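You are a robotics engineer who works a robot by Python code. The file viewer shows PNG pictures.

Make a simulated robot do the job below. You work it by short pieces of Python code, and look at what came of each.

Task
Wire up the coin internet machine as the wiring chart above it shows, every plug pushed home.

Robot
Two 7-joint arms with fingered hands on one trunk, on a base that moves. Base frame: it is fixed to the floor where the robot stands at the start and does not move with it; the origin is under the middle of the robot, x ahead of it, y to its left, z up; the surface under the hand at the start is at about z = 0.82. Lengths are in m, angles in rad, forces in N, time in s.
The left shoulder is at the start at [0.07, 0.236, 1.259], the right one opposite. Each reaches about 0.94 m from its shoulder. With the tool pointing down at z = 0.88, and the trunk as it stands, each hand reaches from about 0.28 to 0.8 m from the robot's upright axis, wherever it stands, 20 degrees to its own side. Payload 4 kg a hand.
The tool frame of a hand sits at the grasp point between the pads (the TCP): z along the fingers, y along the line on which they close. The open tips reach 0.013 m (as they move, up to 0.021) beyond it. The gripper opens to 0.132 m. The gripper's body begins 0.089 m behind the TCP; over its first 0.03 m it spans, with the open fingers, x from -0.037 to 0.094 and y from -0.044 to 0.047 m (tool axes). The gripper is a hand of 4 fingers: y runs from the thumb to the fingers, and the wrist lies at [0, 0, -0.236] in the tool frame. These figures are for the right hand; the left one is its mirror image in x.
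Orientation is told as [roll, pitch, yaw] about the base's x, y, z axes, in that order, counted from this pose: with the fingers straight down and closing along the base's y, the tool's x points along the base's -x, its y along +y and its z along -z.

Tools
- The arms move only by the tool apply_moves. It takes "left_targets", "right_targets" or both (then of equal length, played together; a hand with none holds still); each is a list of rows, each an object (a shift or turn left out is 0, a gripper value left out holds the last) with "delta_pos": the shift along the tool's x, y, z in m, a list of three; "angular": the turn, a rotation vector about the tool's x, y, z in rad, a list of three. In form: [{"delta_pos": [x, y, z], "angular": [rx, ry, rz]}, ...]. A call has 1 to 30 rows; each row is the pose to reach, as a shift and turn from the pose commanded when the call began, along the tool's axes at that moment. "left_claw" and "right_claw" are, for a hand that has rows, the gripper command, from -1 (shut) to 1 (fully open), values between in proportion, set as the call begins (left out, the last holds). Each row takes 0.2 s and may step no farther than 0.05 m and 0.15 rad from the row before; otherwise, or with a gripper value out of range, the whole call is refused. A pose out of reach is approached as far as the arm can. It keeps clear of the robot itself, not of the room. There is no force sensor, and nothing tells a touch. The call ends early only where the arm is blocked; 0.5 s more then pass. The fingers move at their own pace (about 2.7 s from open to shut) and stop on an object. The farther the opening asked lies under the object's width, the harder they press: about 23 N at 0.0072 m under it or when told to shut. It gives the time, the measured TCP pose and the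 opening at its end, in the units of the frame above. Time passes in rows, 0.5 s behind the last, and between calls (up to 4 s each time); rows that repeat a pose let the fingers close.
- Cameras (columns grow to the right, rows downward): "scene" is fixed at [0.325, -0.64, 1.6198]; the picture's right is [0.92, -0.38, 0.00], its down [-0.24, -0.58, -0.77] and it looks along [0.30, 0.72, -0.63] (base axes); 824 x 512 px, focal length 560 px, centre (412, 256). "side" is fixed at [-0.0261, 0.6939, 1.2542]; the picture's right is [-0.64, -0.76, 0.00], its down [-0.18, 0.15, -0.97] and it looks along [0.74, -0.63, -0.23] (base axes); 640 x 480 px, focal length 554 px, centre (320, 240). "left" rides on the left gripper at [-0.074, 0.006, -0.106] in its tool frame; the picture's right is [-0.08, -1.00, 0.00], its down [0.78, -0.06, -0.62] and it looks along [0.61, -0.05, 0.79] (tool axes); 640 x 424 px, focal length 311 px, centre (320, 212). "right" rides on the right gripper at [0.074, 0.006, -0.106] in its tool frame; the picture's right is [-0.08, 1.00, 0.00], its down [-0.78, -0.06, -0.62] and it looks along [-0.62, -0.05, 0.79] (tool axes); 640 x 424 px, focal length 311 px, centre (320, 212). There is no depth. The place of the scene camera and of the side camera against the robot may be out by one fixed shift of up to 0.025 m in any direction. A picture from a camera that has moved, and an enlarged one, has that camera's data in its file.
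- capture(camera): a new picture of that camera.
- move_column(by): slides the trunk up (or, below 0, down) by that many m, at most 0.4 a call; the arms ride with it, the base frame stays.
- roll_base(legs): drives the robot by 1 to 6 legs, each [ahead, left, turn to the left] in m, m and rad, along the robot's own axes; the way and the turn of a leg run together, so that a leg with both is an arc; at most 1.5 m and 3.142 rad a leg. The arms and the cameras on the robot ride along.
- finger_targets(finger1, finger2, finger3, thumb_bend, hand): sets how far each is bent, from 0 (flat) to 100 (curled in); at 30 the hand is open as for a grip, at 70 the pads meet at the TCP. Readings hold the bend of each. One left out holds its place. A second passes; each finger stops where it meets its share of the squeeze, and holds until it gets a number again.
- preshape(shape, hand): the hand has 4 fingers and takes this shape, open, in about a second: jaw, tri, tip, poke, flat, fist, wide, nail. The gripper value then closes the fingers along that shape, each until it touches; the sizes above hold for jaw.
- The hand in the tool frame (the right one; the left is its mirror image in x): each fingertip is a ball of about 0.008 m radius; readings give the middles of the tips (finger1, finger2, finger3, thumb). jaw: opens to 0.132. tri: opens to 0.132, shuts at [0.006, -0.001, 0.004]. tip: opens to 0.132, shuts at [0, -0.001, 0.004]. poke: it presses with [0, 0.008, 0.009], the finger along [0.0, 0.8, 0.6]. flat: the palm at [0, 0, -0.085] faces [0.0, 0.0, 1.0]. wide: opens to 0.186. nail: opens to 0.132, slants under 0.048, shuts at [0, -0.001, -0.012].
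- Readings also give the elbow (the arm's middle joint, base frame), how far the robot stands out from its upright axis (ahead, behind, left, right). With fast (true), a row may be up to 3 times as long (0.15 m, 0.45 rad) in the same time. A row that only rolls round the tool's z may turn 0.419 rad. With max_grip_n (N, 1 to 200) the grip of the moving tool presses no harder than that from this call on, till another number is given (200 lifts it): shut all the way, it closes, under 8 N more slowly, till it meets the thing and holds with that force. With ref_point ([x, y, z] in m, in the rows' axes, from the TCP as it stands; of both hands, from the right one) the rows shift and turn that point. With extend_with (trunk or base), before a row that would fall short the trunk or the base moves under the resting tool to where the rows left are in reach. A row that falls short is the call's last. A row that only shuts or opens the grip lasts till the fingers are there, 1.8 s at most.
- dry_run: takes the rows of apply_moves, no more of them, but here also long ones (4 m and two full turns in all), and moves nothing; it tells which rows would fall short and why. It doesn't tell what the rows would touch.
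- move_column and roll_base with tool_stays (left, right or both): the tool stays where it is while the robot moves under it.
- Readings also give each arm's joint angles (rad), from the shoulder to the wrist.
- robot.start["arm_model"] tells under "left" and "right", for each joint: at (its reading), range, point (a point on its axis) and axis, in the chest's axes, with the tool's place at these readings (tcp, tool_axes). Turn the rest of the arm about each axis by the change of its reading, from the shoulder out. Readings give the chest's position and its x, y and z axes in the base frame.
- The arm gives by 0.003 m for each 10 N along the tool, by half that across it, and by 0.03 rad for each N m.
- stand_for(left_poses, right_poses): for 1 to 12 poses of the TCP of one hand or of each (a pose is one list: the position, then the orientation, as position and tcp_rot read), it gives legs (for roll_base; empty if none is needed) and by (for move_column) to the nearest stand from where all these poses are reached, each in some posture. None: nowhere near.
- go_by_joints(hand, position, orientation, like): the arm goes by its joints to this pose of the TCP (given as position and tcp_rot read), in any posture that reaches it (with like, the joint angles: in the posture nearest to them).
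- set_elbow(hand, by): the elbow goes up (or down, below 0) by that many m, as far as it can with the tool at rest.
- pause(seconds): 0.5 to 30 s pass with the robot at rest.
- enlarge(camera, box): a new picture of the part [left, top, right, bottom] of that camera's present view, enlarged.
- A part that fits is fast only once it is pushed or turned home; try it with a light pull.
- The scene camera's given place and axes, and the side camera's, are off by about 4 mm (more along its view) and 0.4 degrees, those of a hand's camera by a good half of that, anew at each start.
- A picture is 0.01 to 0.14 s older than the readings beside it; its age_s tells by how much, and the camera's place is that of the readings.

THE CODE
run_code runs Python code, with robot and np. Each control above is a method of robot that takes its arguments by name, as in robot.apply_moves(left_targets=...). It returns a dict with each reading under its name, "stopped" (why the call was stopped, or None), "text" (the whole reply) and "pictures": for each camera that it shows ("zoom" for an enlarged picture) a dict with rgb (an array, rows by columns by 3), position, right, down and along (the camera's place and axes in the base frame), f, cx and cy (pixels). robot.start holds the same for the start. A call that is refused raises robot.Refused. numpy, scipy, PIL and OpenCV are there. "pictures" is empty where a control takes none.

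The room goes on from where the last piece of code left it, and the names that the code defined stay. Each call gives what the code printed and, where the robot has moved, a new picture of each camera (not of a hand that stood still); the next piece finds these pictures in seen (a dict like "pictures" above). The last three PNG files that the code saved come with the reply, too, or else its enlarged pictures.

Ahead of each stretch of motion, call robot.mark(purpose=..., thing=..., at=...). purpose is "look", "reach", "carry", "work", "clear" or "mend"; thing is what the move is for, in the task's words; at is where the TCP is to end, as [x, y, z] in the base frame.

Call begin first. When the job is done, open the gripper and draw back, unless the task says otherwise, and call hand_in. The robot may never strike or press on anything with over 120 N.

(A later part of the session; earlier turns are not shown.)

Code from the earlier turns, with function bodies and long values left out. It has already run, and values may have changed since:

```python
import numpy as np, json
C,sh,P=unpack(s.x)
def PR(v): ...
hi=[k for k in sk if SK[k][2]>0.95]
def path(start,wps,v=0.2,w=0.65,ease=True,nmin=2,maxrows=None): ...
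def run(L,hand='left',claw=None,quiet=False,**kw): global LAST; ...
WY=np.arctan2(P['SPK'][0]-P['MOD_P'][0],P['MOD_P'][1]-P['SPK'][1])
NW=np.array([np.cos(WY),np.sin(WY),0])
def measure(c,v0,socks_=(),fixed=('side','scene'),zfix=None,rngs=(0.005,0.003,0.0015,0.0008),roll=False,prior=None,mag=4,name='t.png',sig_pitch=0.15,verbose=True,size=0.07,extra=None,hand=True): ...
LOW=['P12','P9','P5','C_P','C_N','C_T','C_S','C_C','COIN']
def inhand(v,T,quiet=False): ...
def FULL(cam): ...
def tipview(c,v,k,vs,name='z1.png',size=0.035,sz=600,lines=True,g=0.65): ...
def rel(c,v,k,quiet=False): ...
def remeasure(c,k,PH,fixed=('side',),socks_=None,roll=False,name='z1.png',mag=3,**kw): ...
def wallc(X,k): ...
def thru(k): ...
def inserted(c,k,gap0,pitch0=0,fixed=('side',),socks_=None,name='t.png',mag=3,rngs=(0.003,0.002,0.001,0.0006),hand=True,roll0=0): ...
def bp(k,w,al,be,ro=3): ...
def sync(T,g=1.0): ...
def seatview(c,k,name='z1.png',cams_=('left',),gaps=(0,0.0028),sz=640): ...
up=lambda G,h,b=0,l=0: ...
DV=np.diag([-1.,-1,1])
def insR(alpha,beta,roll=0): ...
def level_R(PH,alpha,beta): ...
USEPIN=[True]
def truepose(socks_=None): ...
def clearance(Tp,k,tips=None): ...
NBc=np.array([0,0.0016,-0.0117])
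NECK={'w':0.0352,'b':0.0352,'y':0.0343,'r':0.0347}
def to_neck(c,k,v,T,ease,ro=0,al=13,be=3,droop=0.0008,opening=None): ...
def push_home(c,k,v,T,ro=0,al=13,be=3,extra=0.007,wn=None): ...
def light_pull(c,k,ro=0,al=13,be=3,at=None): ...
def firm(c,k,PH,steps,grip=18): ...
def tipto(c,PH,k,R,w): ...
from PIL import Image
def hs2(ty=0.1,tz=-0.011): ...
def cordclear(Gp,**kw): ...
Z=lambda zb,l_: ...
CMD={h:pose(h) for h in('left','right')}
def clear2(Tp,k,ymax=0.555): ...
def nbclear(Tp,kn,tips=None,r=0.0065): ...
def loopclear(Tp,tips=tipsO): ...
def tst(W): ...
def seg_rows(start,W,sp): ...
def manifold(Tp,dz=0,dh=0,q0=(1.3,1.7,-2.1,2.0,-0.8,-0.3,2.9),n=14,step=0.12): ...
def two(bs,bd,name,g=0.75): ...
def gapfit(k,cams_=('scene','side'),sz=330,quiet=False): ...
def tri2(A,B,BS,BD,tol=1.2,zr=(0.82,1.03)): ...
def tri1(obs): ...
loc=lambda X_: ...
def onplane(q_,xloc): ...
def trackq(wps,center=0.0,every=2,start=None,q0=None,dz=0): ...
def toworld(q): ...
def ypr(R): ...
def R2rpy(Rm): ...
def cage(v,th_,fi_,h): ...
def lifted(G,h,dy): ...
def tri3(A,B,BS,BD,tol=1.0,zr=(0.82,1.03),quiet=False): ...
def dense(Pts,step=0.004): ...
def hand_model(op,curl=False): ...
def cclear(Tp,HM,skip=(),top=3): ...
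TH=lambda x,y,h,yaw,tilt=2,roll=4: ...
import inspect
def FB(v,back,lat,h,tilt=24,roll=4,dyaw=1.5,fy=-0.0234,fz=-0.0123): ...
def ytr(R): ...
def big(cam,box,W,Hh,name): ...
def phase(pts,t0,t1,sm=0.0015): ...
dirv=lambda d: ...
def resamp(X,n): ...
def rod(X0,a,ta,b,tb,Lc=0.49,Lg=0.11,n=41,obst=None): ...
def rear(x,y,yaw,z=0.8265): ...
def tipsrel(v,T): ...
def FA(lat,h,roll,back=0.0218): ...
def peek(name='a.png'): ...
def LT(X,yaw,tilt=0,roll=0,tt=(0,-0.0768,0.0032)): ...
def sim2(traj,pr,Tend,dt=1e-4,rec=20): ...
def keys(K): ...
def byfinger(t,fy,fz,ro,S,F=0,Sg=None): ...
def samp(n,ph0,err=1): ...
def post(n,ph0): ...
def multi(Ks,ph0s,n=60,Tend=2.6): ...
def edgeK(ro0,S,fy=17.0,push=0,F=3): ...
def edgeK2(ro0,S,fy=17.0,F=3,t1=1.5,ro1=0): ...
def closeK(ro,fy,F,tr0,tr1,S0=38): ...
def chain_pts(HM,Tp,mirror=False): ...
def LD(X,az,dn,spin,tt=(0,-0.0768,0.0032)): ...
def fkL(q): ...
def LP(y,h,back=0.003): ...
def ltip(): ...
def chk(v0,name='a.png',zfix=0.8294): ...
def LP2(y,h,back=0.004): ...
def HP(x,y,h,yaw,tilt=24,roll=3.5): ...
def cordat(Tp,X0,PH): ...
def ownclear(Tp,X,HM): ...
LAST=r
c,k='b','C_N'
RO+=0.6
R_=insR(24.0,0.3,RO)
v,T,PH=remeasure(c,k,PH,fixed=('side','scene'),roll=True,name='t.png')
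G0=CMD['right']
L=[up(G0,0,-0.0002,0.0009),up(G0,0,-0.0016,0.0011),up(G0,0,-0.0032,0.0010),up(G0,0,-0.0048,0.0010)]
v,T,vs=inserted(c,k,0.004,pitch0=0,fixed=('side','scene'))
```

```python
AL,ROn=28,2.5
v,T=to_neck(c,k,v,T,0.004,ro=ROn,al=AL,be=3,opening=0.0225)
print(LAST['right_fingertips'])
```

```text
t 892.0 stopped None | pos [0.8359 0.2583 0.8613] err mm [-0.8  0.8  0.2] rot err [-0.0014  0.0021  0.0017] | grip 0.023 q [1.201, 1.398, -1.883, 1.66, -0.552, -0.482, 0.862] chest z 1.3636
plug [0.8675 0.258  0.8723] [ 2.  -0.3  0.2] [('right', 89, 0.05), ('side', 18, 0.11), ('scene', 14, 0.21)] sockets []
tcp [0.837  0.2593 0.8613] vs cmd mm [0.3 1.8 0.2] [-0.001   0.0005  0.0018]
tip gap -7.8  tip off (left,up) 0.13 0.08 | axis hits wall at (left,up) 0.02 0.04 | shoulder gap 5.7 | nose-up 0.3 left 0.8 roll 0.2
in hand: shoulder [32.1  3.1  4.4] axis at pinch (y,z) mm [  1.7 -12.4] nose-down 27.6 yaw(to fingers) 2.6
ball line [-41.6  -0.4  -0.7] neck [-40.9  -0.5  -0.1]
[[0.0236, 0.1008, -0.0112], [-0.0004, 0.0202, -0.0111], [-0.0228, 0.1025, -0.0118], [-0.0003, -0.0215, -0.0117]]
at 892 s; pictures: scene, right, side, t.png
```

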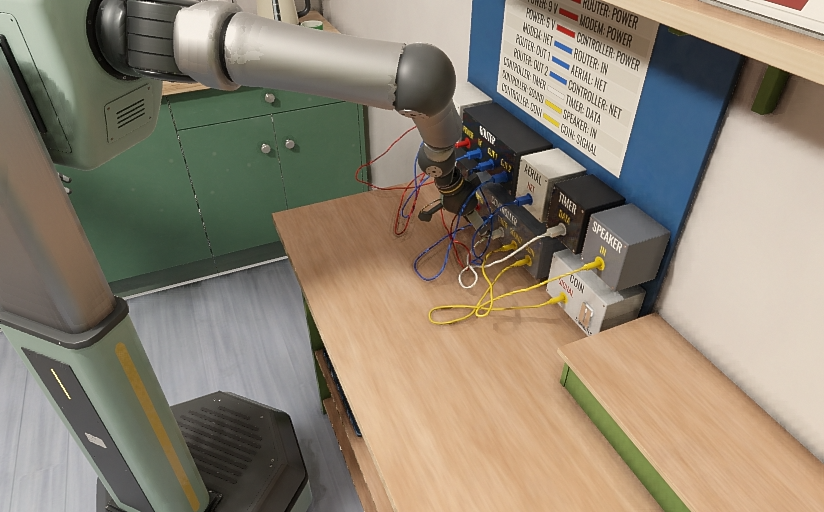

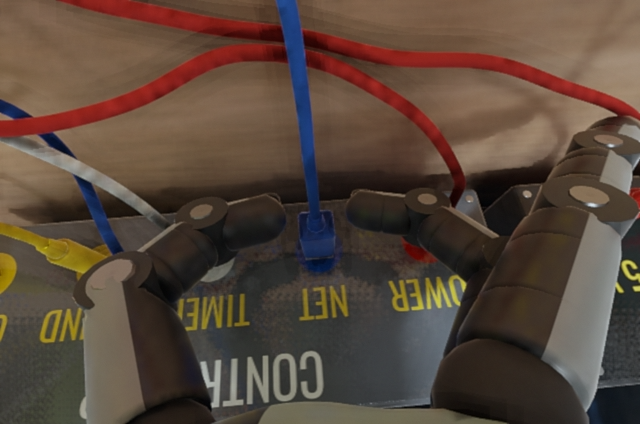

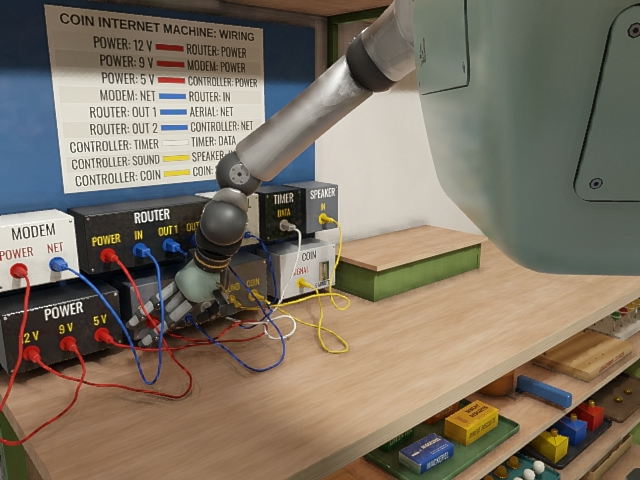

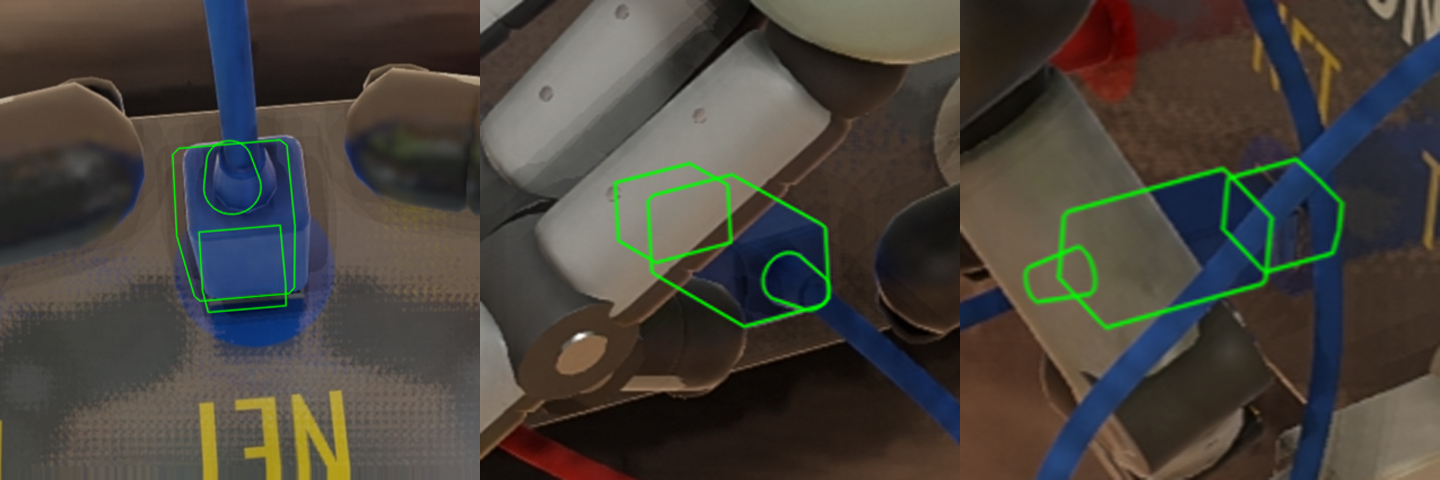

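```python
USEPIN[0]=False
v0=v.copy()
v,T,vs=measure(c,v0,LOW+hi,('side','scene'),mag=3,rngs=(0.004,0.003,0.002,0.0012,0.0008,0.0005),sig_pitch=0.1,prior=thru(k),roll=True)
rel(c,v,k);inhand(v,T);p_,R_=PR(v)
print('ball line',np.round(wallc(T[0]+T[1]@NBc,k)*1e3,1),'neck',np.round(wallc(p_-R_[:,0]*NECK[c],k)*1e3,1))
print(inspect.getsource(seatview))
```

```text
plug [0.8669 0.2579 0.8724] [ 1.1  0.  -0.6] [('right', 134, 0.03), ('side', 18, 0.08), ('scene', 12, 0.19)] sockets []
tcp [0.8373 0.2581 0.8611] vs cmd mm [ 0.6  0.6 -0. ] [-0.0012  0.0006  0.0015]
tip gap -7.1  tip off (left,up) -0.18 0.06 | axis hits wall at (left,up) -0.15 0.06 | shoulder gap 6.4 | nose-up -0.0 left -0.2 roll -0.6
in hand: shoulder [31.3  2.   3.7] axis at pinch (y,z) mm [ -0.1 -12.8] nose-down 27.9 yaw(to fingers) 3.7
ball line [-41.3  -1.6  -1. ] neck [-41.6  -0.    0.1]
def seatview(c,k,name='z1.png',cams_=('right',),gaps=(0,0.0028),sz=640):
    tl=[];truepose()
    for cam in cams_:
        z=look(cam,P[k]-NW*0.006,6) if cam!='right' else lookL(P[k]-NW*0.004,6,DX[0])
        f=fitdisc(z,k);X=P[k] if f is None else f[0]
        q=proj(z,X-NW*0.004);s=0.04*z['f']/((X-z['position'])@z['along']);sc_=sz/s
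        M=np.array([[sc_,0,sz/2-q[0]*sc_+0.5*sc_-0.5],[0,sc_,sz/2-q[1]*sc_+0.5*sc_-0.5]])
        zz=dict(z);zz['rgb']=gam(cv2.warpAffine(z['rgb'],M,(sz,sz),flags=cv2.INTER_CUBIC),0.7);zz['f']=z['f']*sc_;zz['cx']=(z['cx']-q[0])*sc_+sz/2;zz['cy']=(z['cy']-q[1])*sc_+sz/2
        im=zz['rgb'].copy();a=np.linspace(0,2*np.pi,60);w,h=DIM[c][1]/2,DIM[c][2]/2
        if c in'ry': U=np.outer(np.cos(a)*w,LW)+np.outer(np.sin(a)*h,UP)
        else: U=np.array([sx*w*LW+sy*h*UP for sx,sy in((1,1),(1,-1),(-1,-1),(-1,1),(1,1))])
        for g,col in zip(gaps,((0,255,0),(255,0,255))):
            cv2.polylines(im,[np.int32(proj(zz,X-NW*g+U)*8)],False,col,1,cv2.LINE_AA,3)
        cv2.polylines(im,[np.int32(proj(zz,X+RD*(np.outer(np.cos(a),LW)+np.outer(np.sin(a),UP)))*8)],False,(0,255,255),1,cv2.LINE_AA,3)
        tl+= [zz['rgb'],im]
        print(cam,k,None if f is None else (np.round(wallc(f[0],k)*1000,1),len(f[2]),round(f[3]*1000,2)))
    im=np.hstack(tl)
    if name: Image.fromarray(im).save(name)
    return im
at 892 s; pictures: t.png
```

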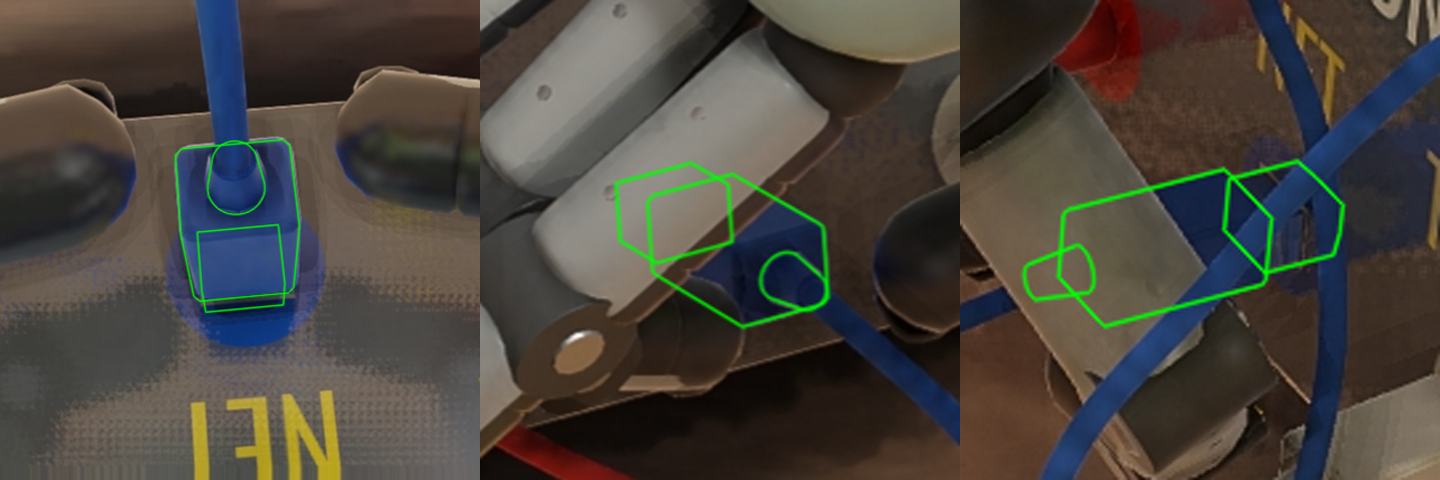

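```python
T=push_home(c,k,v,T,ro=ROn,al=AL,be=3,extra=0.0078)
print('cmd ball line',np.round(wallc(CMD['right'][0]+CMD['right'][1]@NBc,k)*1e3,1))
```

```text
t 894.9 stopped None | pos [0.8421 0.2586 0.8597] err mm [-9.1 -1.4 -1.9] rot err [-0.0091 -0.0023 -0.0035] | grip 0.0021 q [1.196, 1.375, -1.876, 1.625, -0.56, -0.471, 0.866] chest z 1.3626
right C_N (array([-0. , -0. ,  0.2]), 36, 0.1)
ball line [-36.1  -1.7  -2.6] [[0.0223, 0.0781, 0.0025], [-0.0001, 0.0054, -0.0123], [-0.0236, 0.078, 0.0032], [0.0006, -0.0121, -0.0132]]
cmd ball line [-27.4   0.   -0.5]
at 895 s; pictures: scene, right, side, a.png
```

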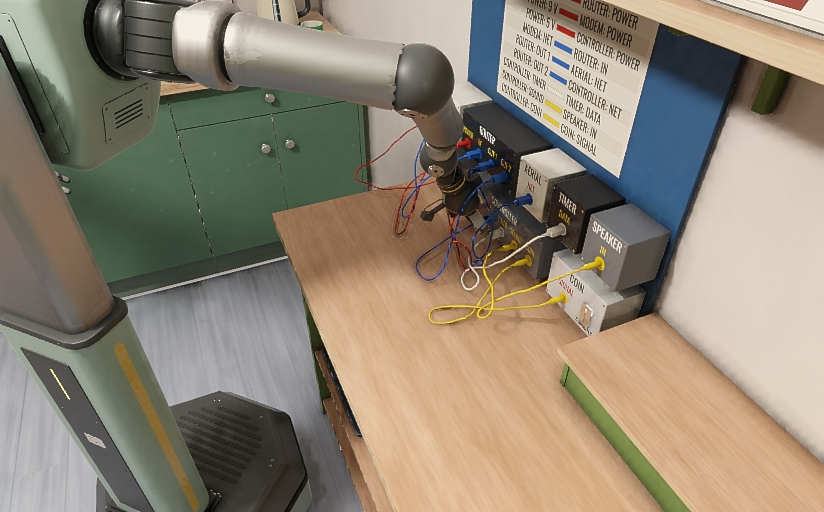

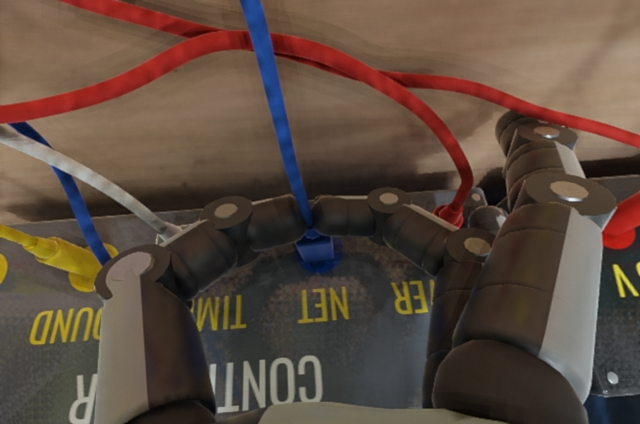

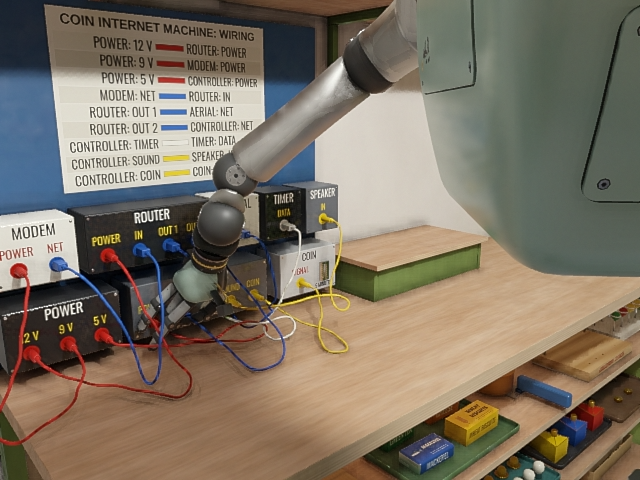

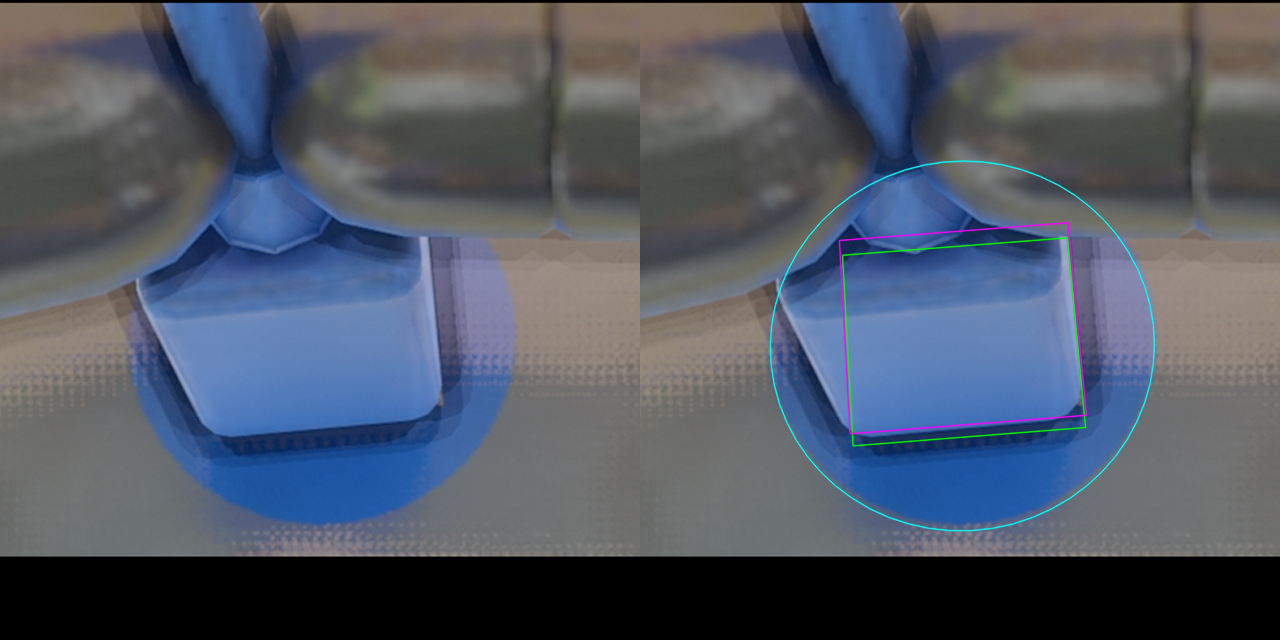

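```python
USEPIN[0]=False
v0=np.r_[P[k]-NW*0.001,WY+np.radians(2.5),np.radians(-3),0]
v,T,vs=measure(c,v0,LOW+hi,('side','scene'),mag=4,rngs=(0.003,0.002,0.0012,0.0008,0.0005),sig_pitch=0.1,prior=thru(k),roll=True,size=0.06)
rel(c,v,k);print('ball line',np.round(wallc(T[0]+T[1]@NBc,k)*1e3,1))
two([470,205,505,240],[168,300,212,333],'a.png');None
```

```text
plug [0.8726 0.2581 0.8727] [ 4.5 -3.8 -0.1] [('right', 85, 0.02), ('side', 7, 0.46), ('scene', 17, 0.14)] sockets ['C_N', 'C_S']
tcp [0.8425 0.258  0.8595] vs cmd mm [-8.6 -2.  -2.1] [-0.0098 -0.0022 -0.0051]
tip gap -12.8  tip off (left,up) 0.71 1.29 | axis hits wall at (left,up) -0.01 0.45 | shoulder gap 0.6 | nose-up 3.8 left 3.2 roll -0.1
ball line [-36.1  -1.7  -2.6]
at 895 s; pictures: t.png, a.png
```

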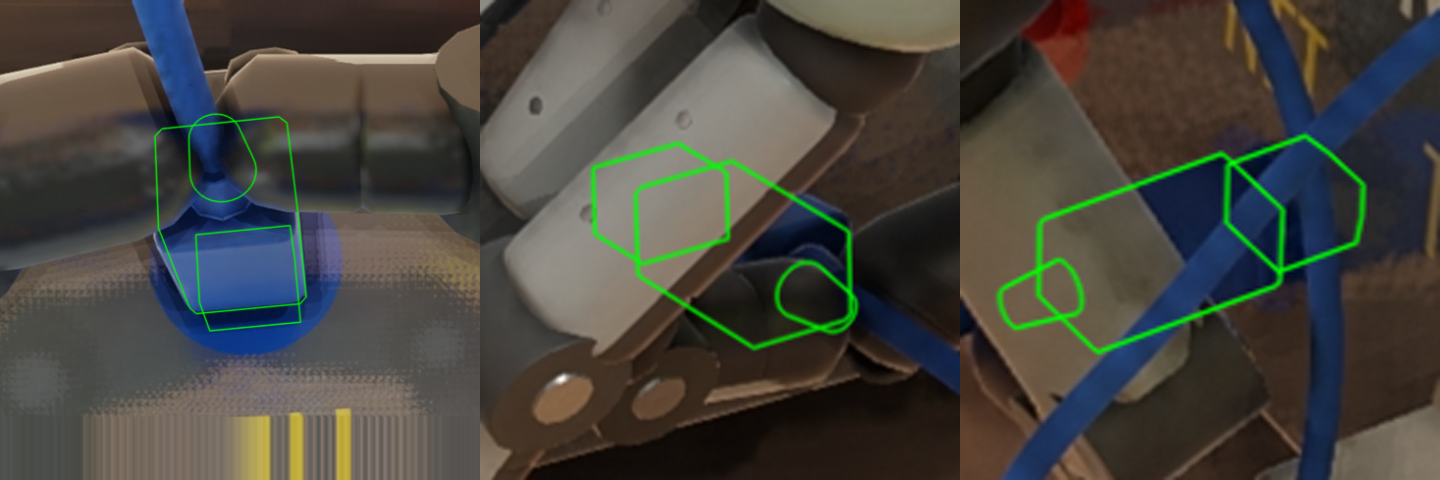

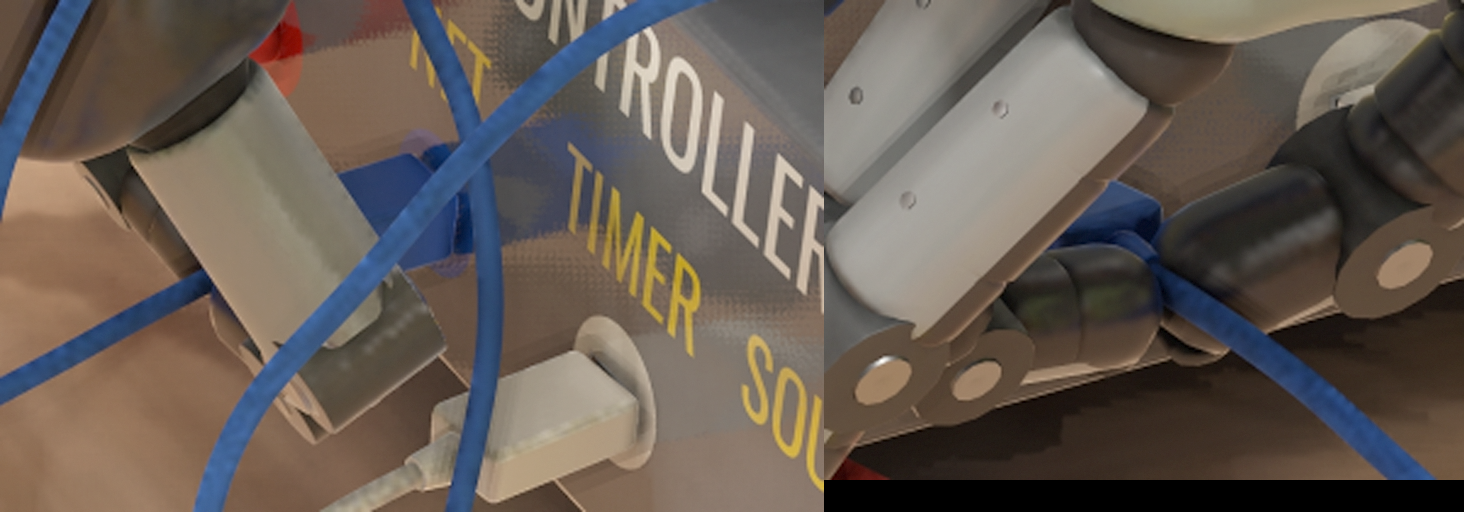

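```python
L=[bp(k,[-0.0274,0.0010,0.0008],AL,3,ROn),bp(k,[-0.0272,0.0016,0.0016],AL,3,ROn),bp(k,[-0.0272,0.0016,0.0016],AL,3,ROn)]
robot.mark(purpose='work',thing='push the blue plug home in CONTROLLER NET socket',at=L[-1][0].tolist())
run(L);T=truepose();print('ball line',np.round(wallc(T[0]+T[1]@NBc,k)*1e3,1))
im1=seatview(c,k,None)
G0=light_pull(c,k,ro=ROn,al=AL,be=3,at=-0.0372);T=truepose();print('ball line',np.round(wallc(T[0]+T[1]@NBc,k)*1e3,1),LAST['right_fingertips'])
im2=seatview(c,k,None);Image.fromarray(np.vstack([im1,im2])).save('a.png')
```

```text
t 895.8 stopped None | pos [0.8428 0.26   0.8617] err mm [-8.5 -1.6 -2. ] rot err [-0.0084  0.0018 -0.005 ] | grip 0.0022 q [1.197, 1.375, -1.873, 1.627, -0.569, -0.473, 0.871] chest z 1.3612
ball line [-36.9  -0.6  -1.2]
right C_N (array([-0. ,  0.7,  1.5]), 29, 0.17)
ball line [-38.    0.2  -1.1] [[0.022, 0.0773, 0.0033], [0.0002, 0.0053, -0.0129], [-0.0236, 0.078, 0.0032], [0.0006, -0.0121, -0.0132]]
right C_N (array([0. , 0.7, 0.6]), 29, 0.1)
at 897 s; pictures: scene, side, a.png
```

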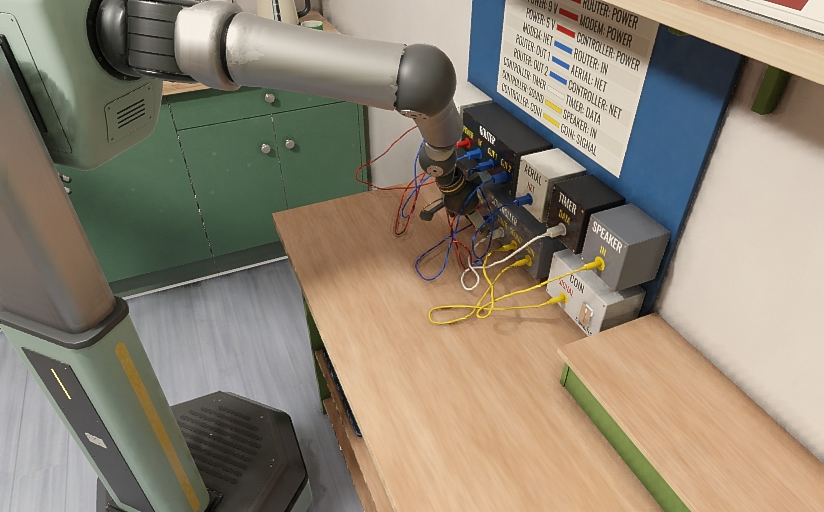

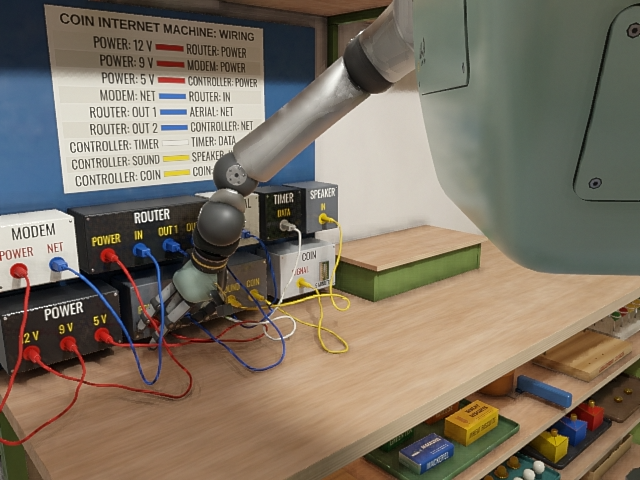

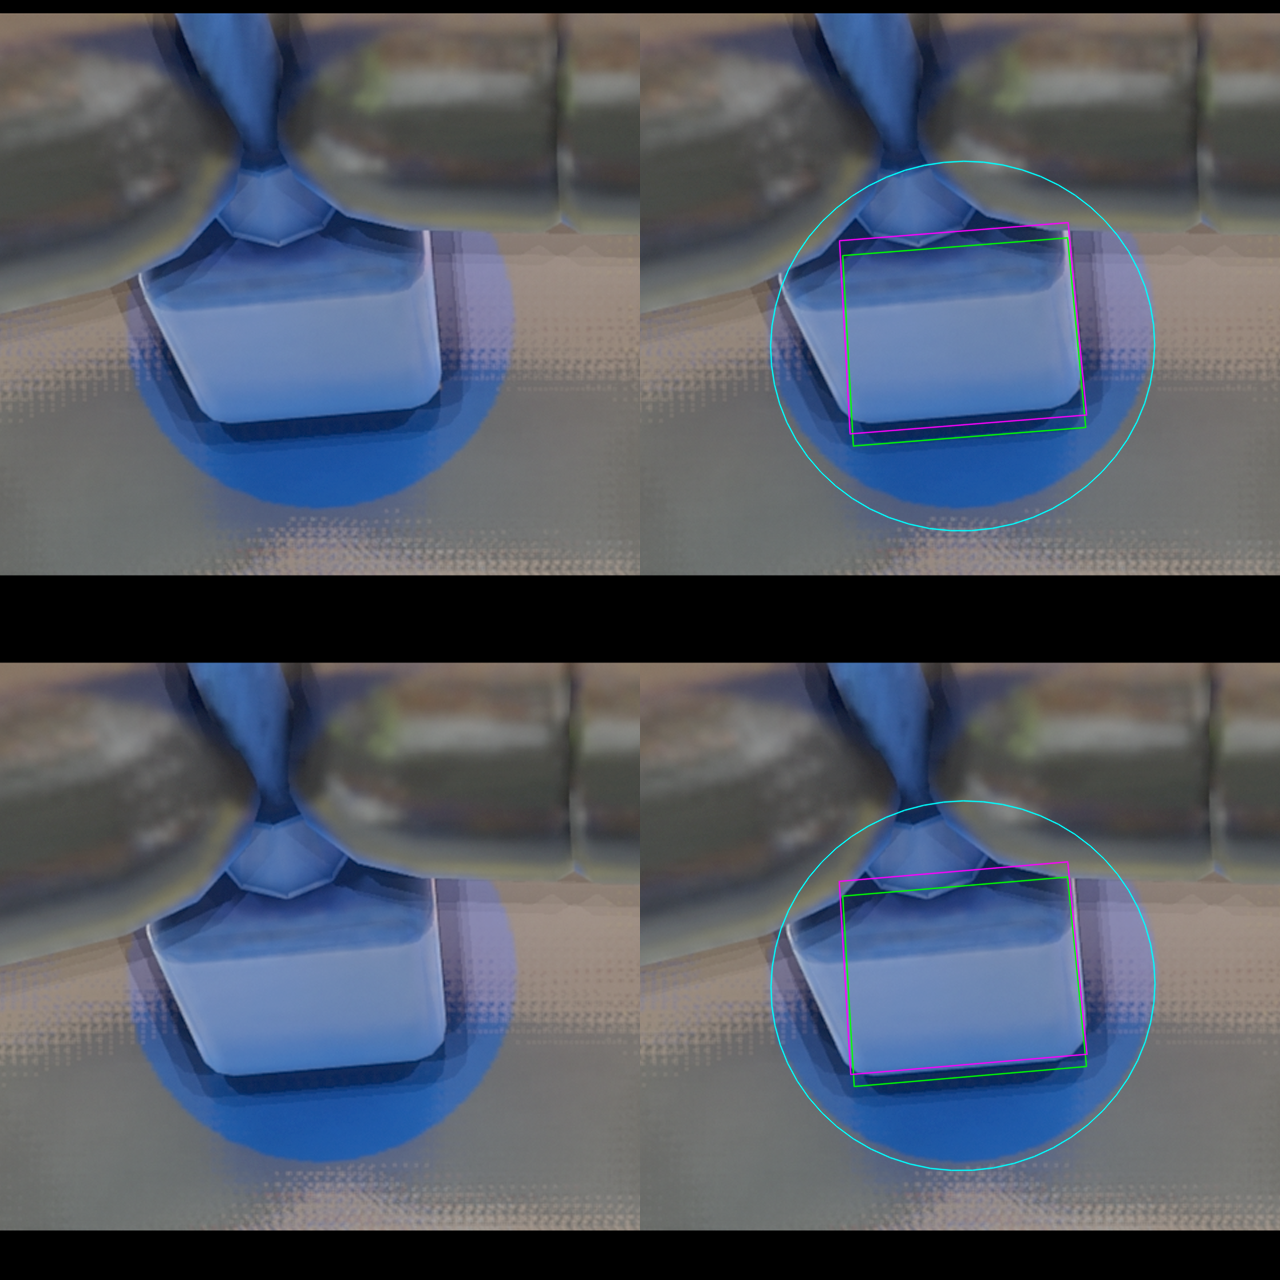

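```python
G0=bp(k,[-0.0390,0,-0.0005],AL,3,ROn)
robot.mark(purpose='work',thing='light pull on the blue plug in CONTROLLER NET socket',at=G0[0].tolist())
run([G0]);T=truepose();print('ball line',np.round(wallc(T[0]+T[1]@NBc,k)*1e3,1),LAST['right_fingertips'])
im2=seatview(c,k,'a.png')
two([430,135,540,300],[140,225,310,380],'b.png');None
```

```text
t 897.3 stopped None | pos [0.8408 0.2618 0.8612] err mm [ 1.2  2.  -0.4] rot err [-0.001  -0.0059 -0.0093] | grip 0.0007 q [1.19, 1.388, -1.871, 1.649, -0.555, -0.489, 0.871] chest z 1.3627
ball line [-38.2   0.6  -0.8] [[0.022, 0.0773, 0.0033], [0.0004, 0.005, -0.0125], [-0.0236, 0.078, 0.0032], [0.0006, -0.0121, -0.0132]]
right C_N (array([-0. ,  0.9,  1.2]), 32, 0.17)
at 897 s; pictures: scene, side, a.png, b.png
```

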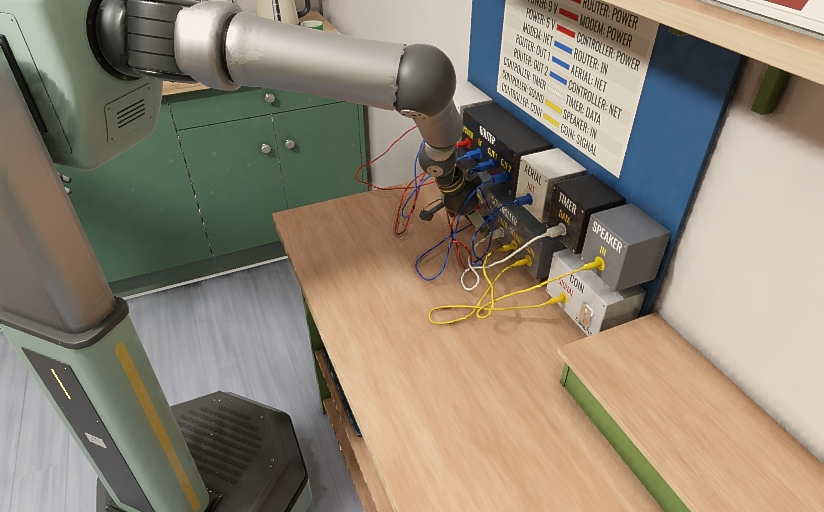

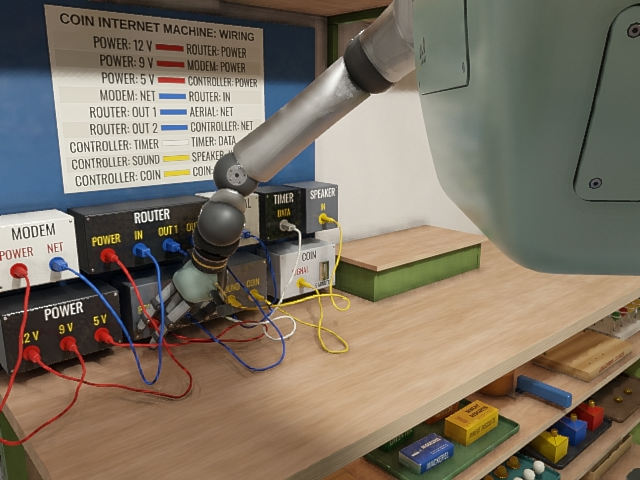

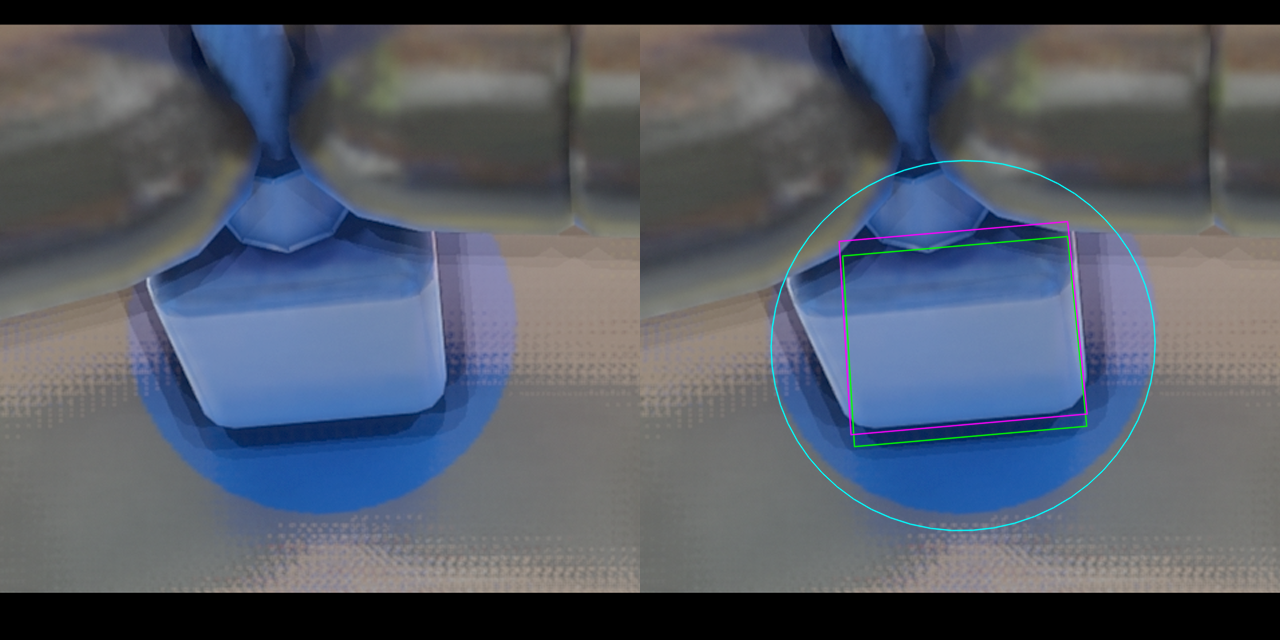

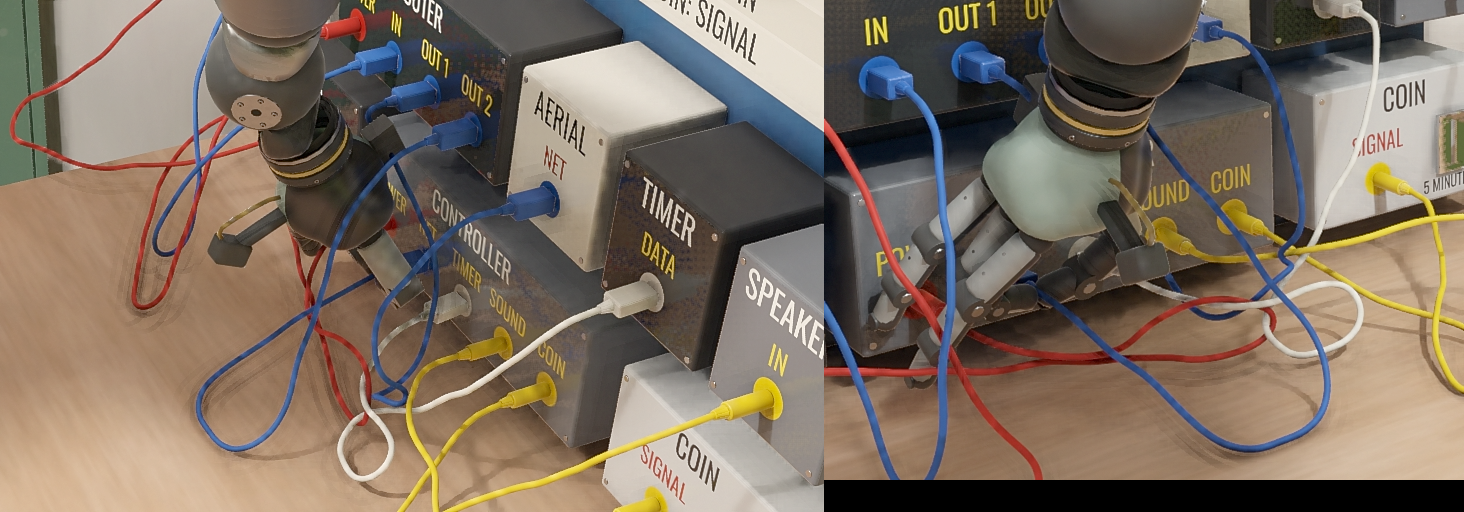

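```python
fs=FULL('scene');fd=FULL('side')
BS=[395,160,545,300];BD=[125,230,315,380]
big('scene',BS,1648,1024,'a.png');big('side',BD,1280,960,'b.png');None
```

```text
at 897 s; pictures: a.png, b.png
```

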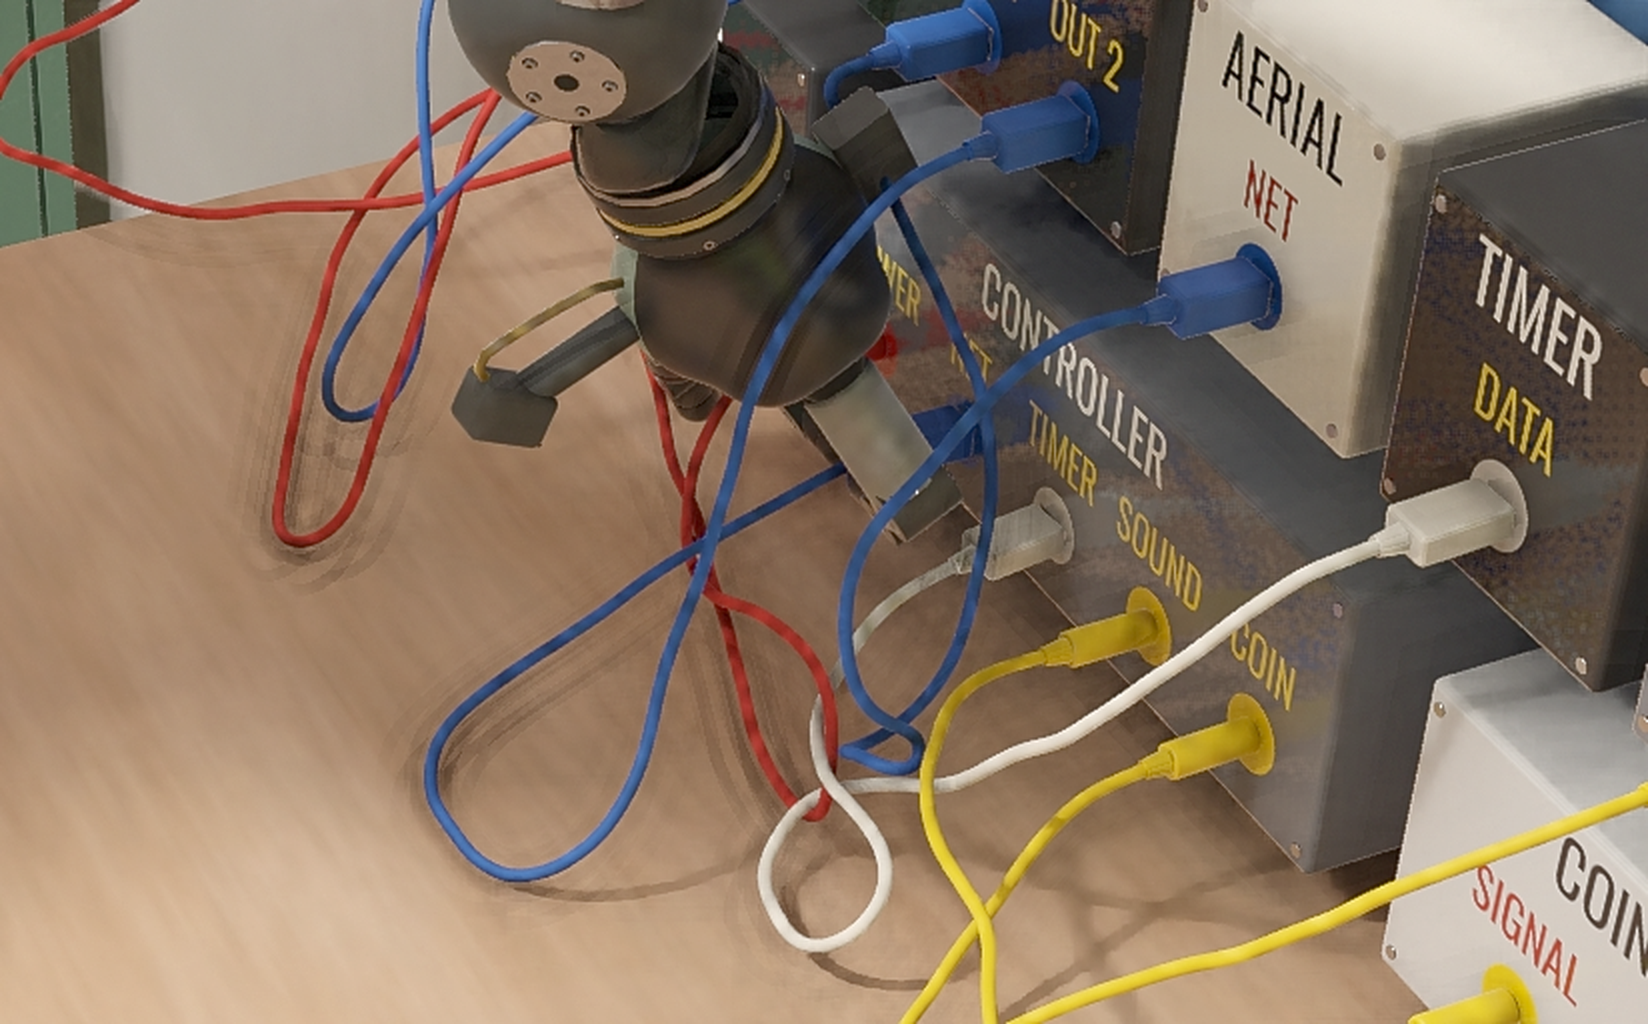

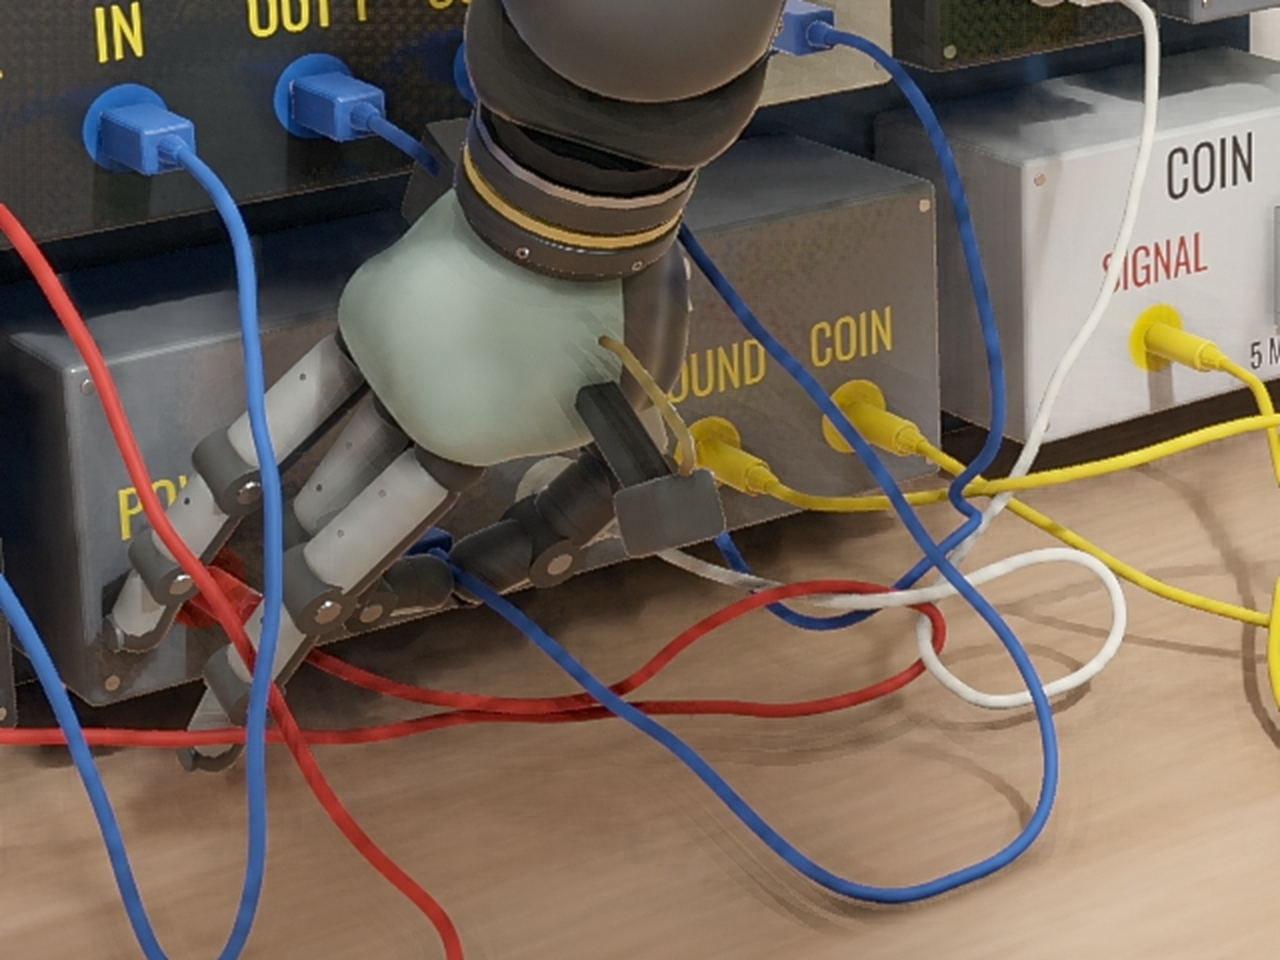

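```python
A=[(900,188),(840,250),(785,325),(745,410),(725,495),(705,560),(672,650),(652,740),(622,810),(575,860),(520,877),(470,852),(435,795),(440,740),(490,690),(560,640),(630,590),(700,545),(770,508),(840,470)]
Bs=[(685,230),(730,300),(800,375),(860,445),(900,510),(950,570),(1010,635),(1045,710),(1048,790),(1020,845),(960,880),(890,895),(830,880),(770,830),(710,770),(660,730),(600,690),(530,630),(470,580)]
o=tri3(A,Bs,BS,BD,tol=1.5)
print('red')
o2=tri3([(655,385),(668,440),(690,500),(712,580),(735,660),(760,750)],[(0,735),(100,738),(200,738),(300,736),(400,730),(500,716),(600,712),(750,710),(850,700)],BS,BD,tol=1.5)
print('red2')
o3=tri3([(722,400),(700,450),(688,520),(715,595),(780,630),(825,690)],[(310,655),(400,690),(500,703),(600,698),(650,665),(720,620),(800,588),(880,590)],BS,BD,tol=1.5)
print('B1');o4=tri3([(530,118),(470,175),(420,230),(370,290),(335,360),(345,413)],[(185,155),(230,205),(248,300),(258,420),(273,540),(268,650),(255,780),(250,900),(230,958)],BS,BD,tol=1.5)
print('R1');o5=tri3([(495,95),(470,145),(445,215),(420,310),(390,390),(360,480),(305,543)],[(0,210),(60,300),(110,410),(160,520),(220,600),(275,700),(320,790),(380,855),(440,915),(458,958)],BS,BD,tol=1.5)
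T=truepose();print(np.round(T[0]+(np.array(LAST['right_fingertips'])@DV)@T[1].T,3))
```

```text
(900, 188) []
(840, 250) []
(785, 325) [[0.778, 0.204, 0.969]]
(745, 410) [[0.762, 0.196, 0.949]]
(725, 495) [[0.751, 0.184, 0.93], [0.789, 0.257, 0.871]]
(705, 560) [[0.742, 0.177, 0.915], [0.778, 0.246, 0.857]]
(672, 650) [[0.728, 0.168, 0.893], [0.76, 0.229, 0.84]]
(652, 740) [[0.717, 0.155, 0.873]]
(622, 810) [[0.706, 0.149, 0.855]]
(575, 860) [[0.693, 0.152, 0.838]]
(520, 877) [[0.682, 0.167, 0.824]]
(470, 852) [[0.67, 0.176, 0.83], [0.673, 0.182, 0.824]]
(435, 795) [[0.659, 0.177, 0.855], [0.674, 0.211, 0.823]]
(440, 740) [[0.661, 0.178, 0.873], [0.683, 0.229, 0.828]]
(490, 690) [[0.677, 0.178, 0.887], [0.702, 0.235, 0.837]]
(560, 640) [[0.699, 0.18, 0.897], [0.726, 0.238, 0.847]]
(630, 590) [[0.721, 0.181, 0.908], [0.752, 0.244, 0.854]]
(700, 545) [[0.741, 0.179, 0.919], [0.778, 0.249, 0.861]]
(770, 508) [[0.763, 0.178, 0.927], [0.803, 0.251, 0.866]]
(840, 470) [[0.784, 0.177, 0.935], [0.828, 0.254, 0.872]]
red
(655, 385) [[0.804, 0.338, 0.857]]
(668, 440) [[0.797, 0.313, 0.853]]
(690, 500) [[0.792, 0.285, 0.85]]
(712, 580) [[0.783, 0.249, 0.846]]
(735, 660) [[0.775, 0.217, 0.84]]
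(760, 750) [[0.766, 0.18, 0.835]]
red2
(722, 400) [[0.813, 0.307, 0.869]]
(700, 450) [[0.799, 0.294, 0.862]]
(688, 520) [[0.784, 0.27, 0.855]]
(715, 595) [[0.771, 0.224, 0.861]]
(780, 630) [[0.781, 0.2, 0.862]]
(825, 690) [[0.779, 0.168, 0.863]]
B1
(530, 118) [[0.759, 0.342, 0.965]]
(470, 175) [[0.742, 0.348, 0.945]]
(420, 230) [[0.728, 0.356, 0.925]]
(370, 290) [[0.715, 0.366, 0.9]]
(335, 360) [[0.706, 0.374, 0.87]]
(345, 413) [[0.711, 0.379, 0.844]]
R1
(495, 95) [[0.761, 0.374, 0.956]]
(470, 145) [[0.752, 0.372, 0.941]]
(445, 215) [[0.74, 0.364, 0.923]]
(420, 310) [[0.728, 0.355, 0.895]]
(390, 390) [[0.715, 0.348, 0.873]]
(360, 480) [[0.699, 0.335, 0.85]]
(305, 543) []
[[0.818 0.337 0.851]
 [0.834 0.264 0.872]
 [0.858 0.339 0.873]
 [0.834 0.247 0.872]]
at 897 s; pictures: 7125_zoom.png, 7127_zoom.png, 7129_zoom.png
```

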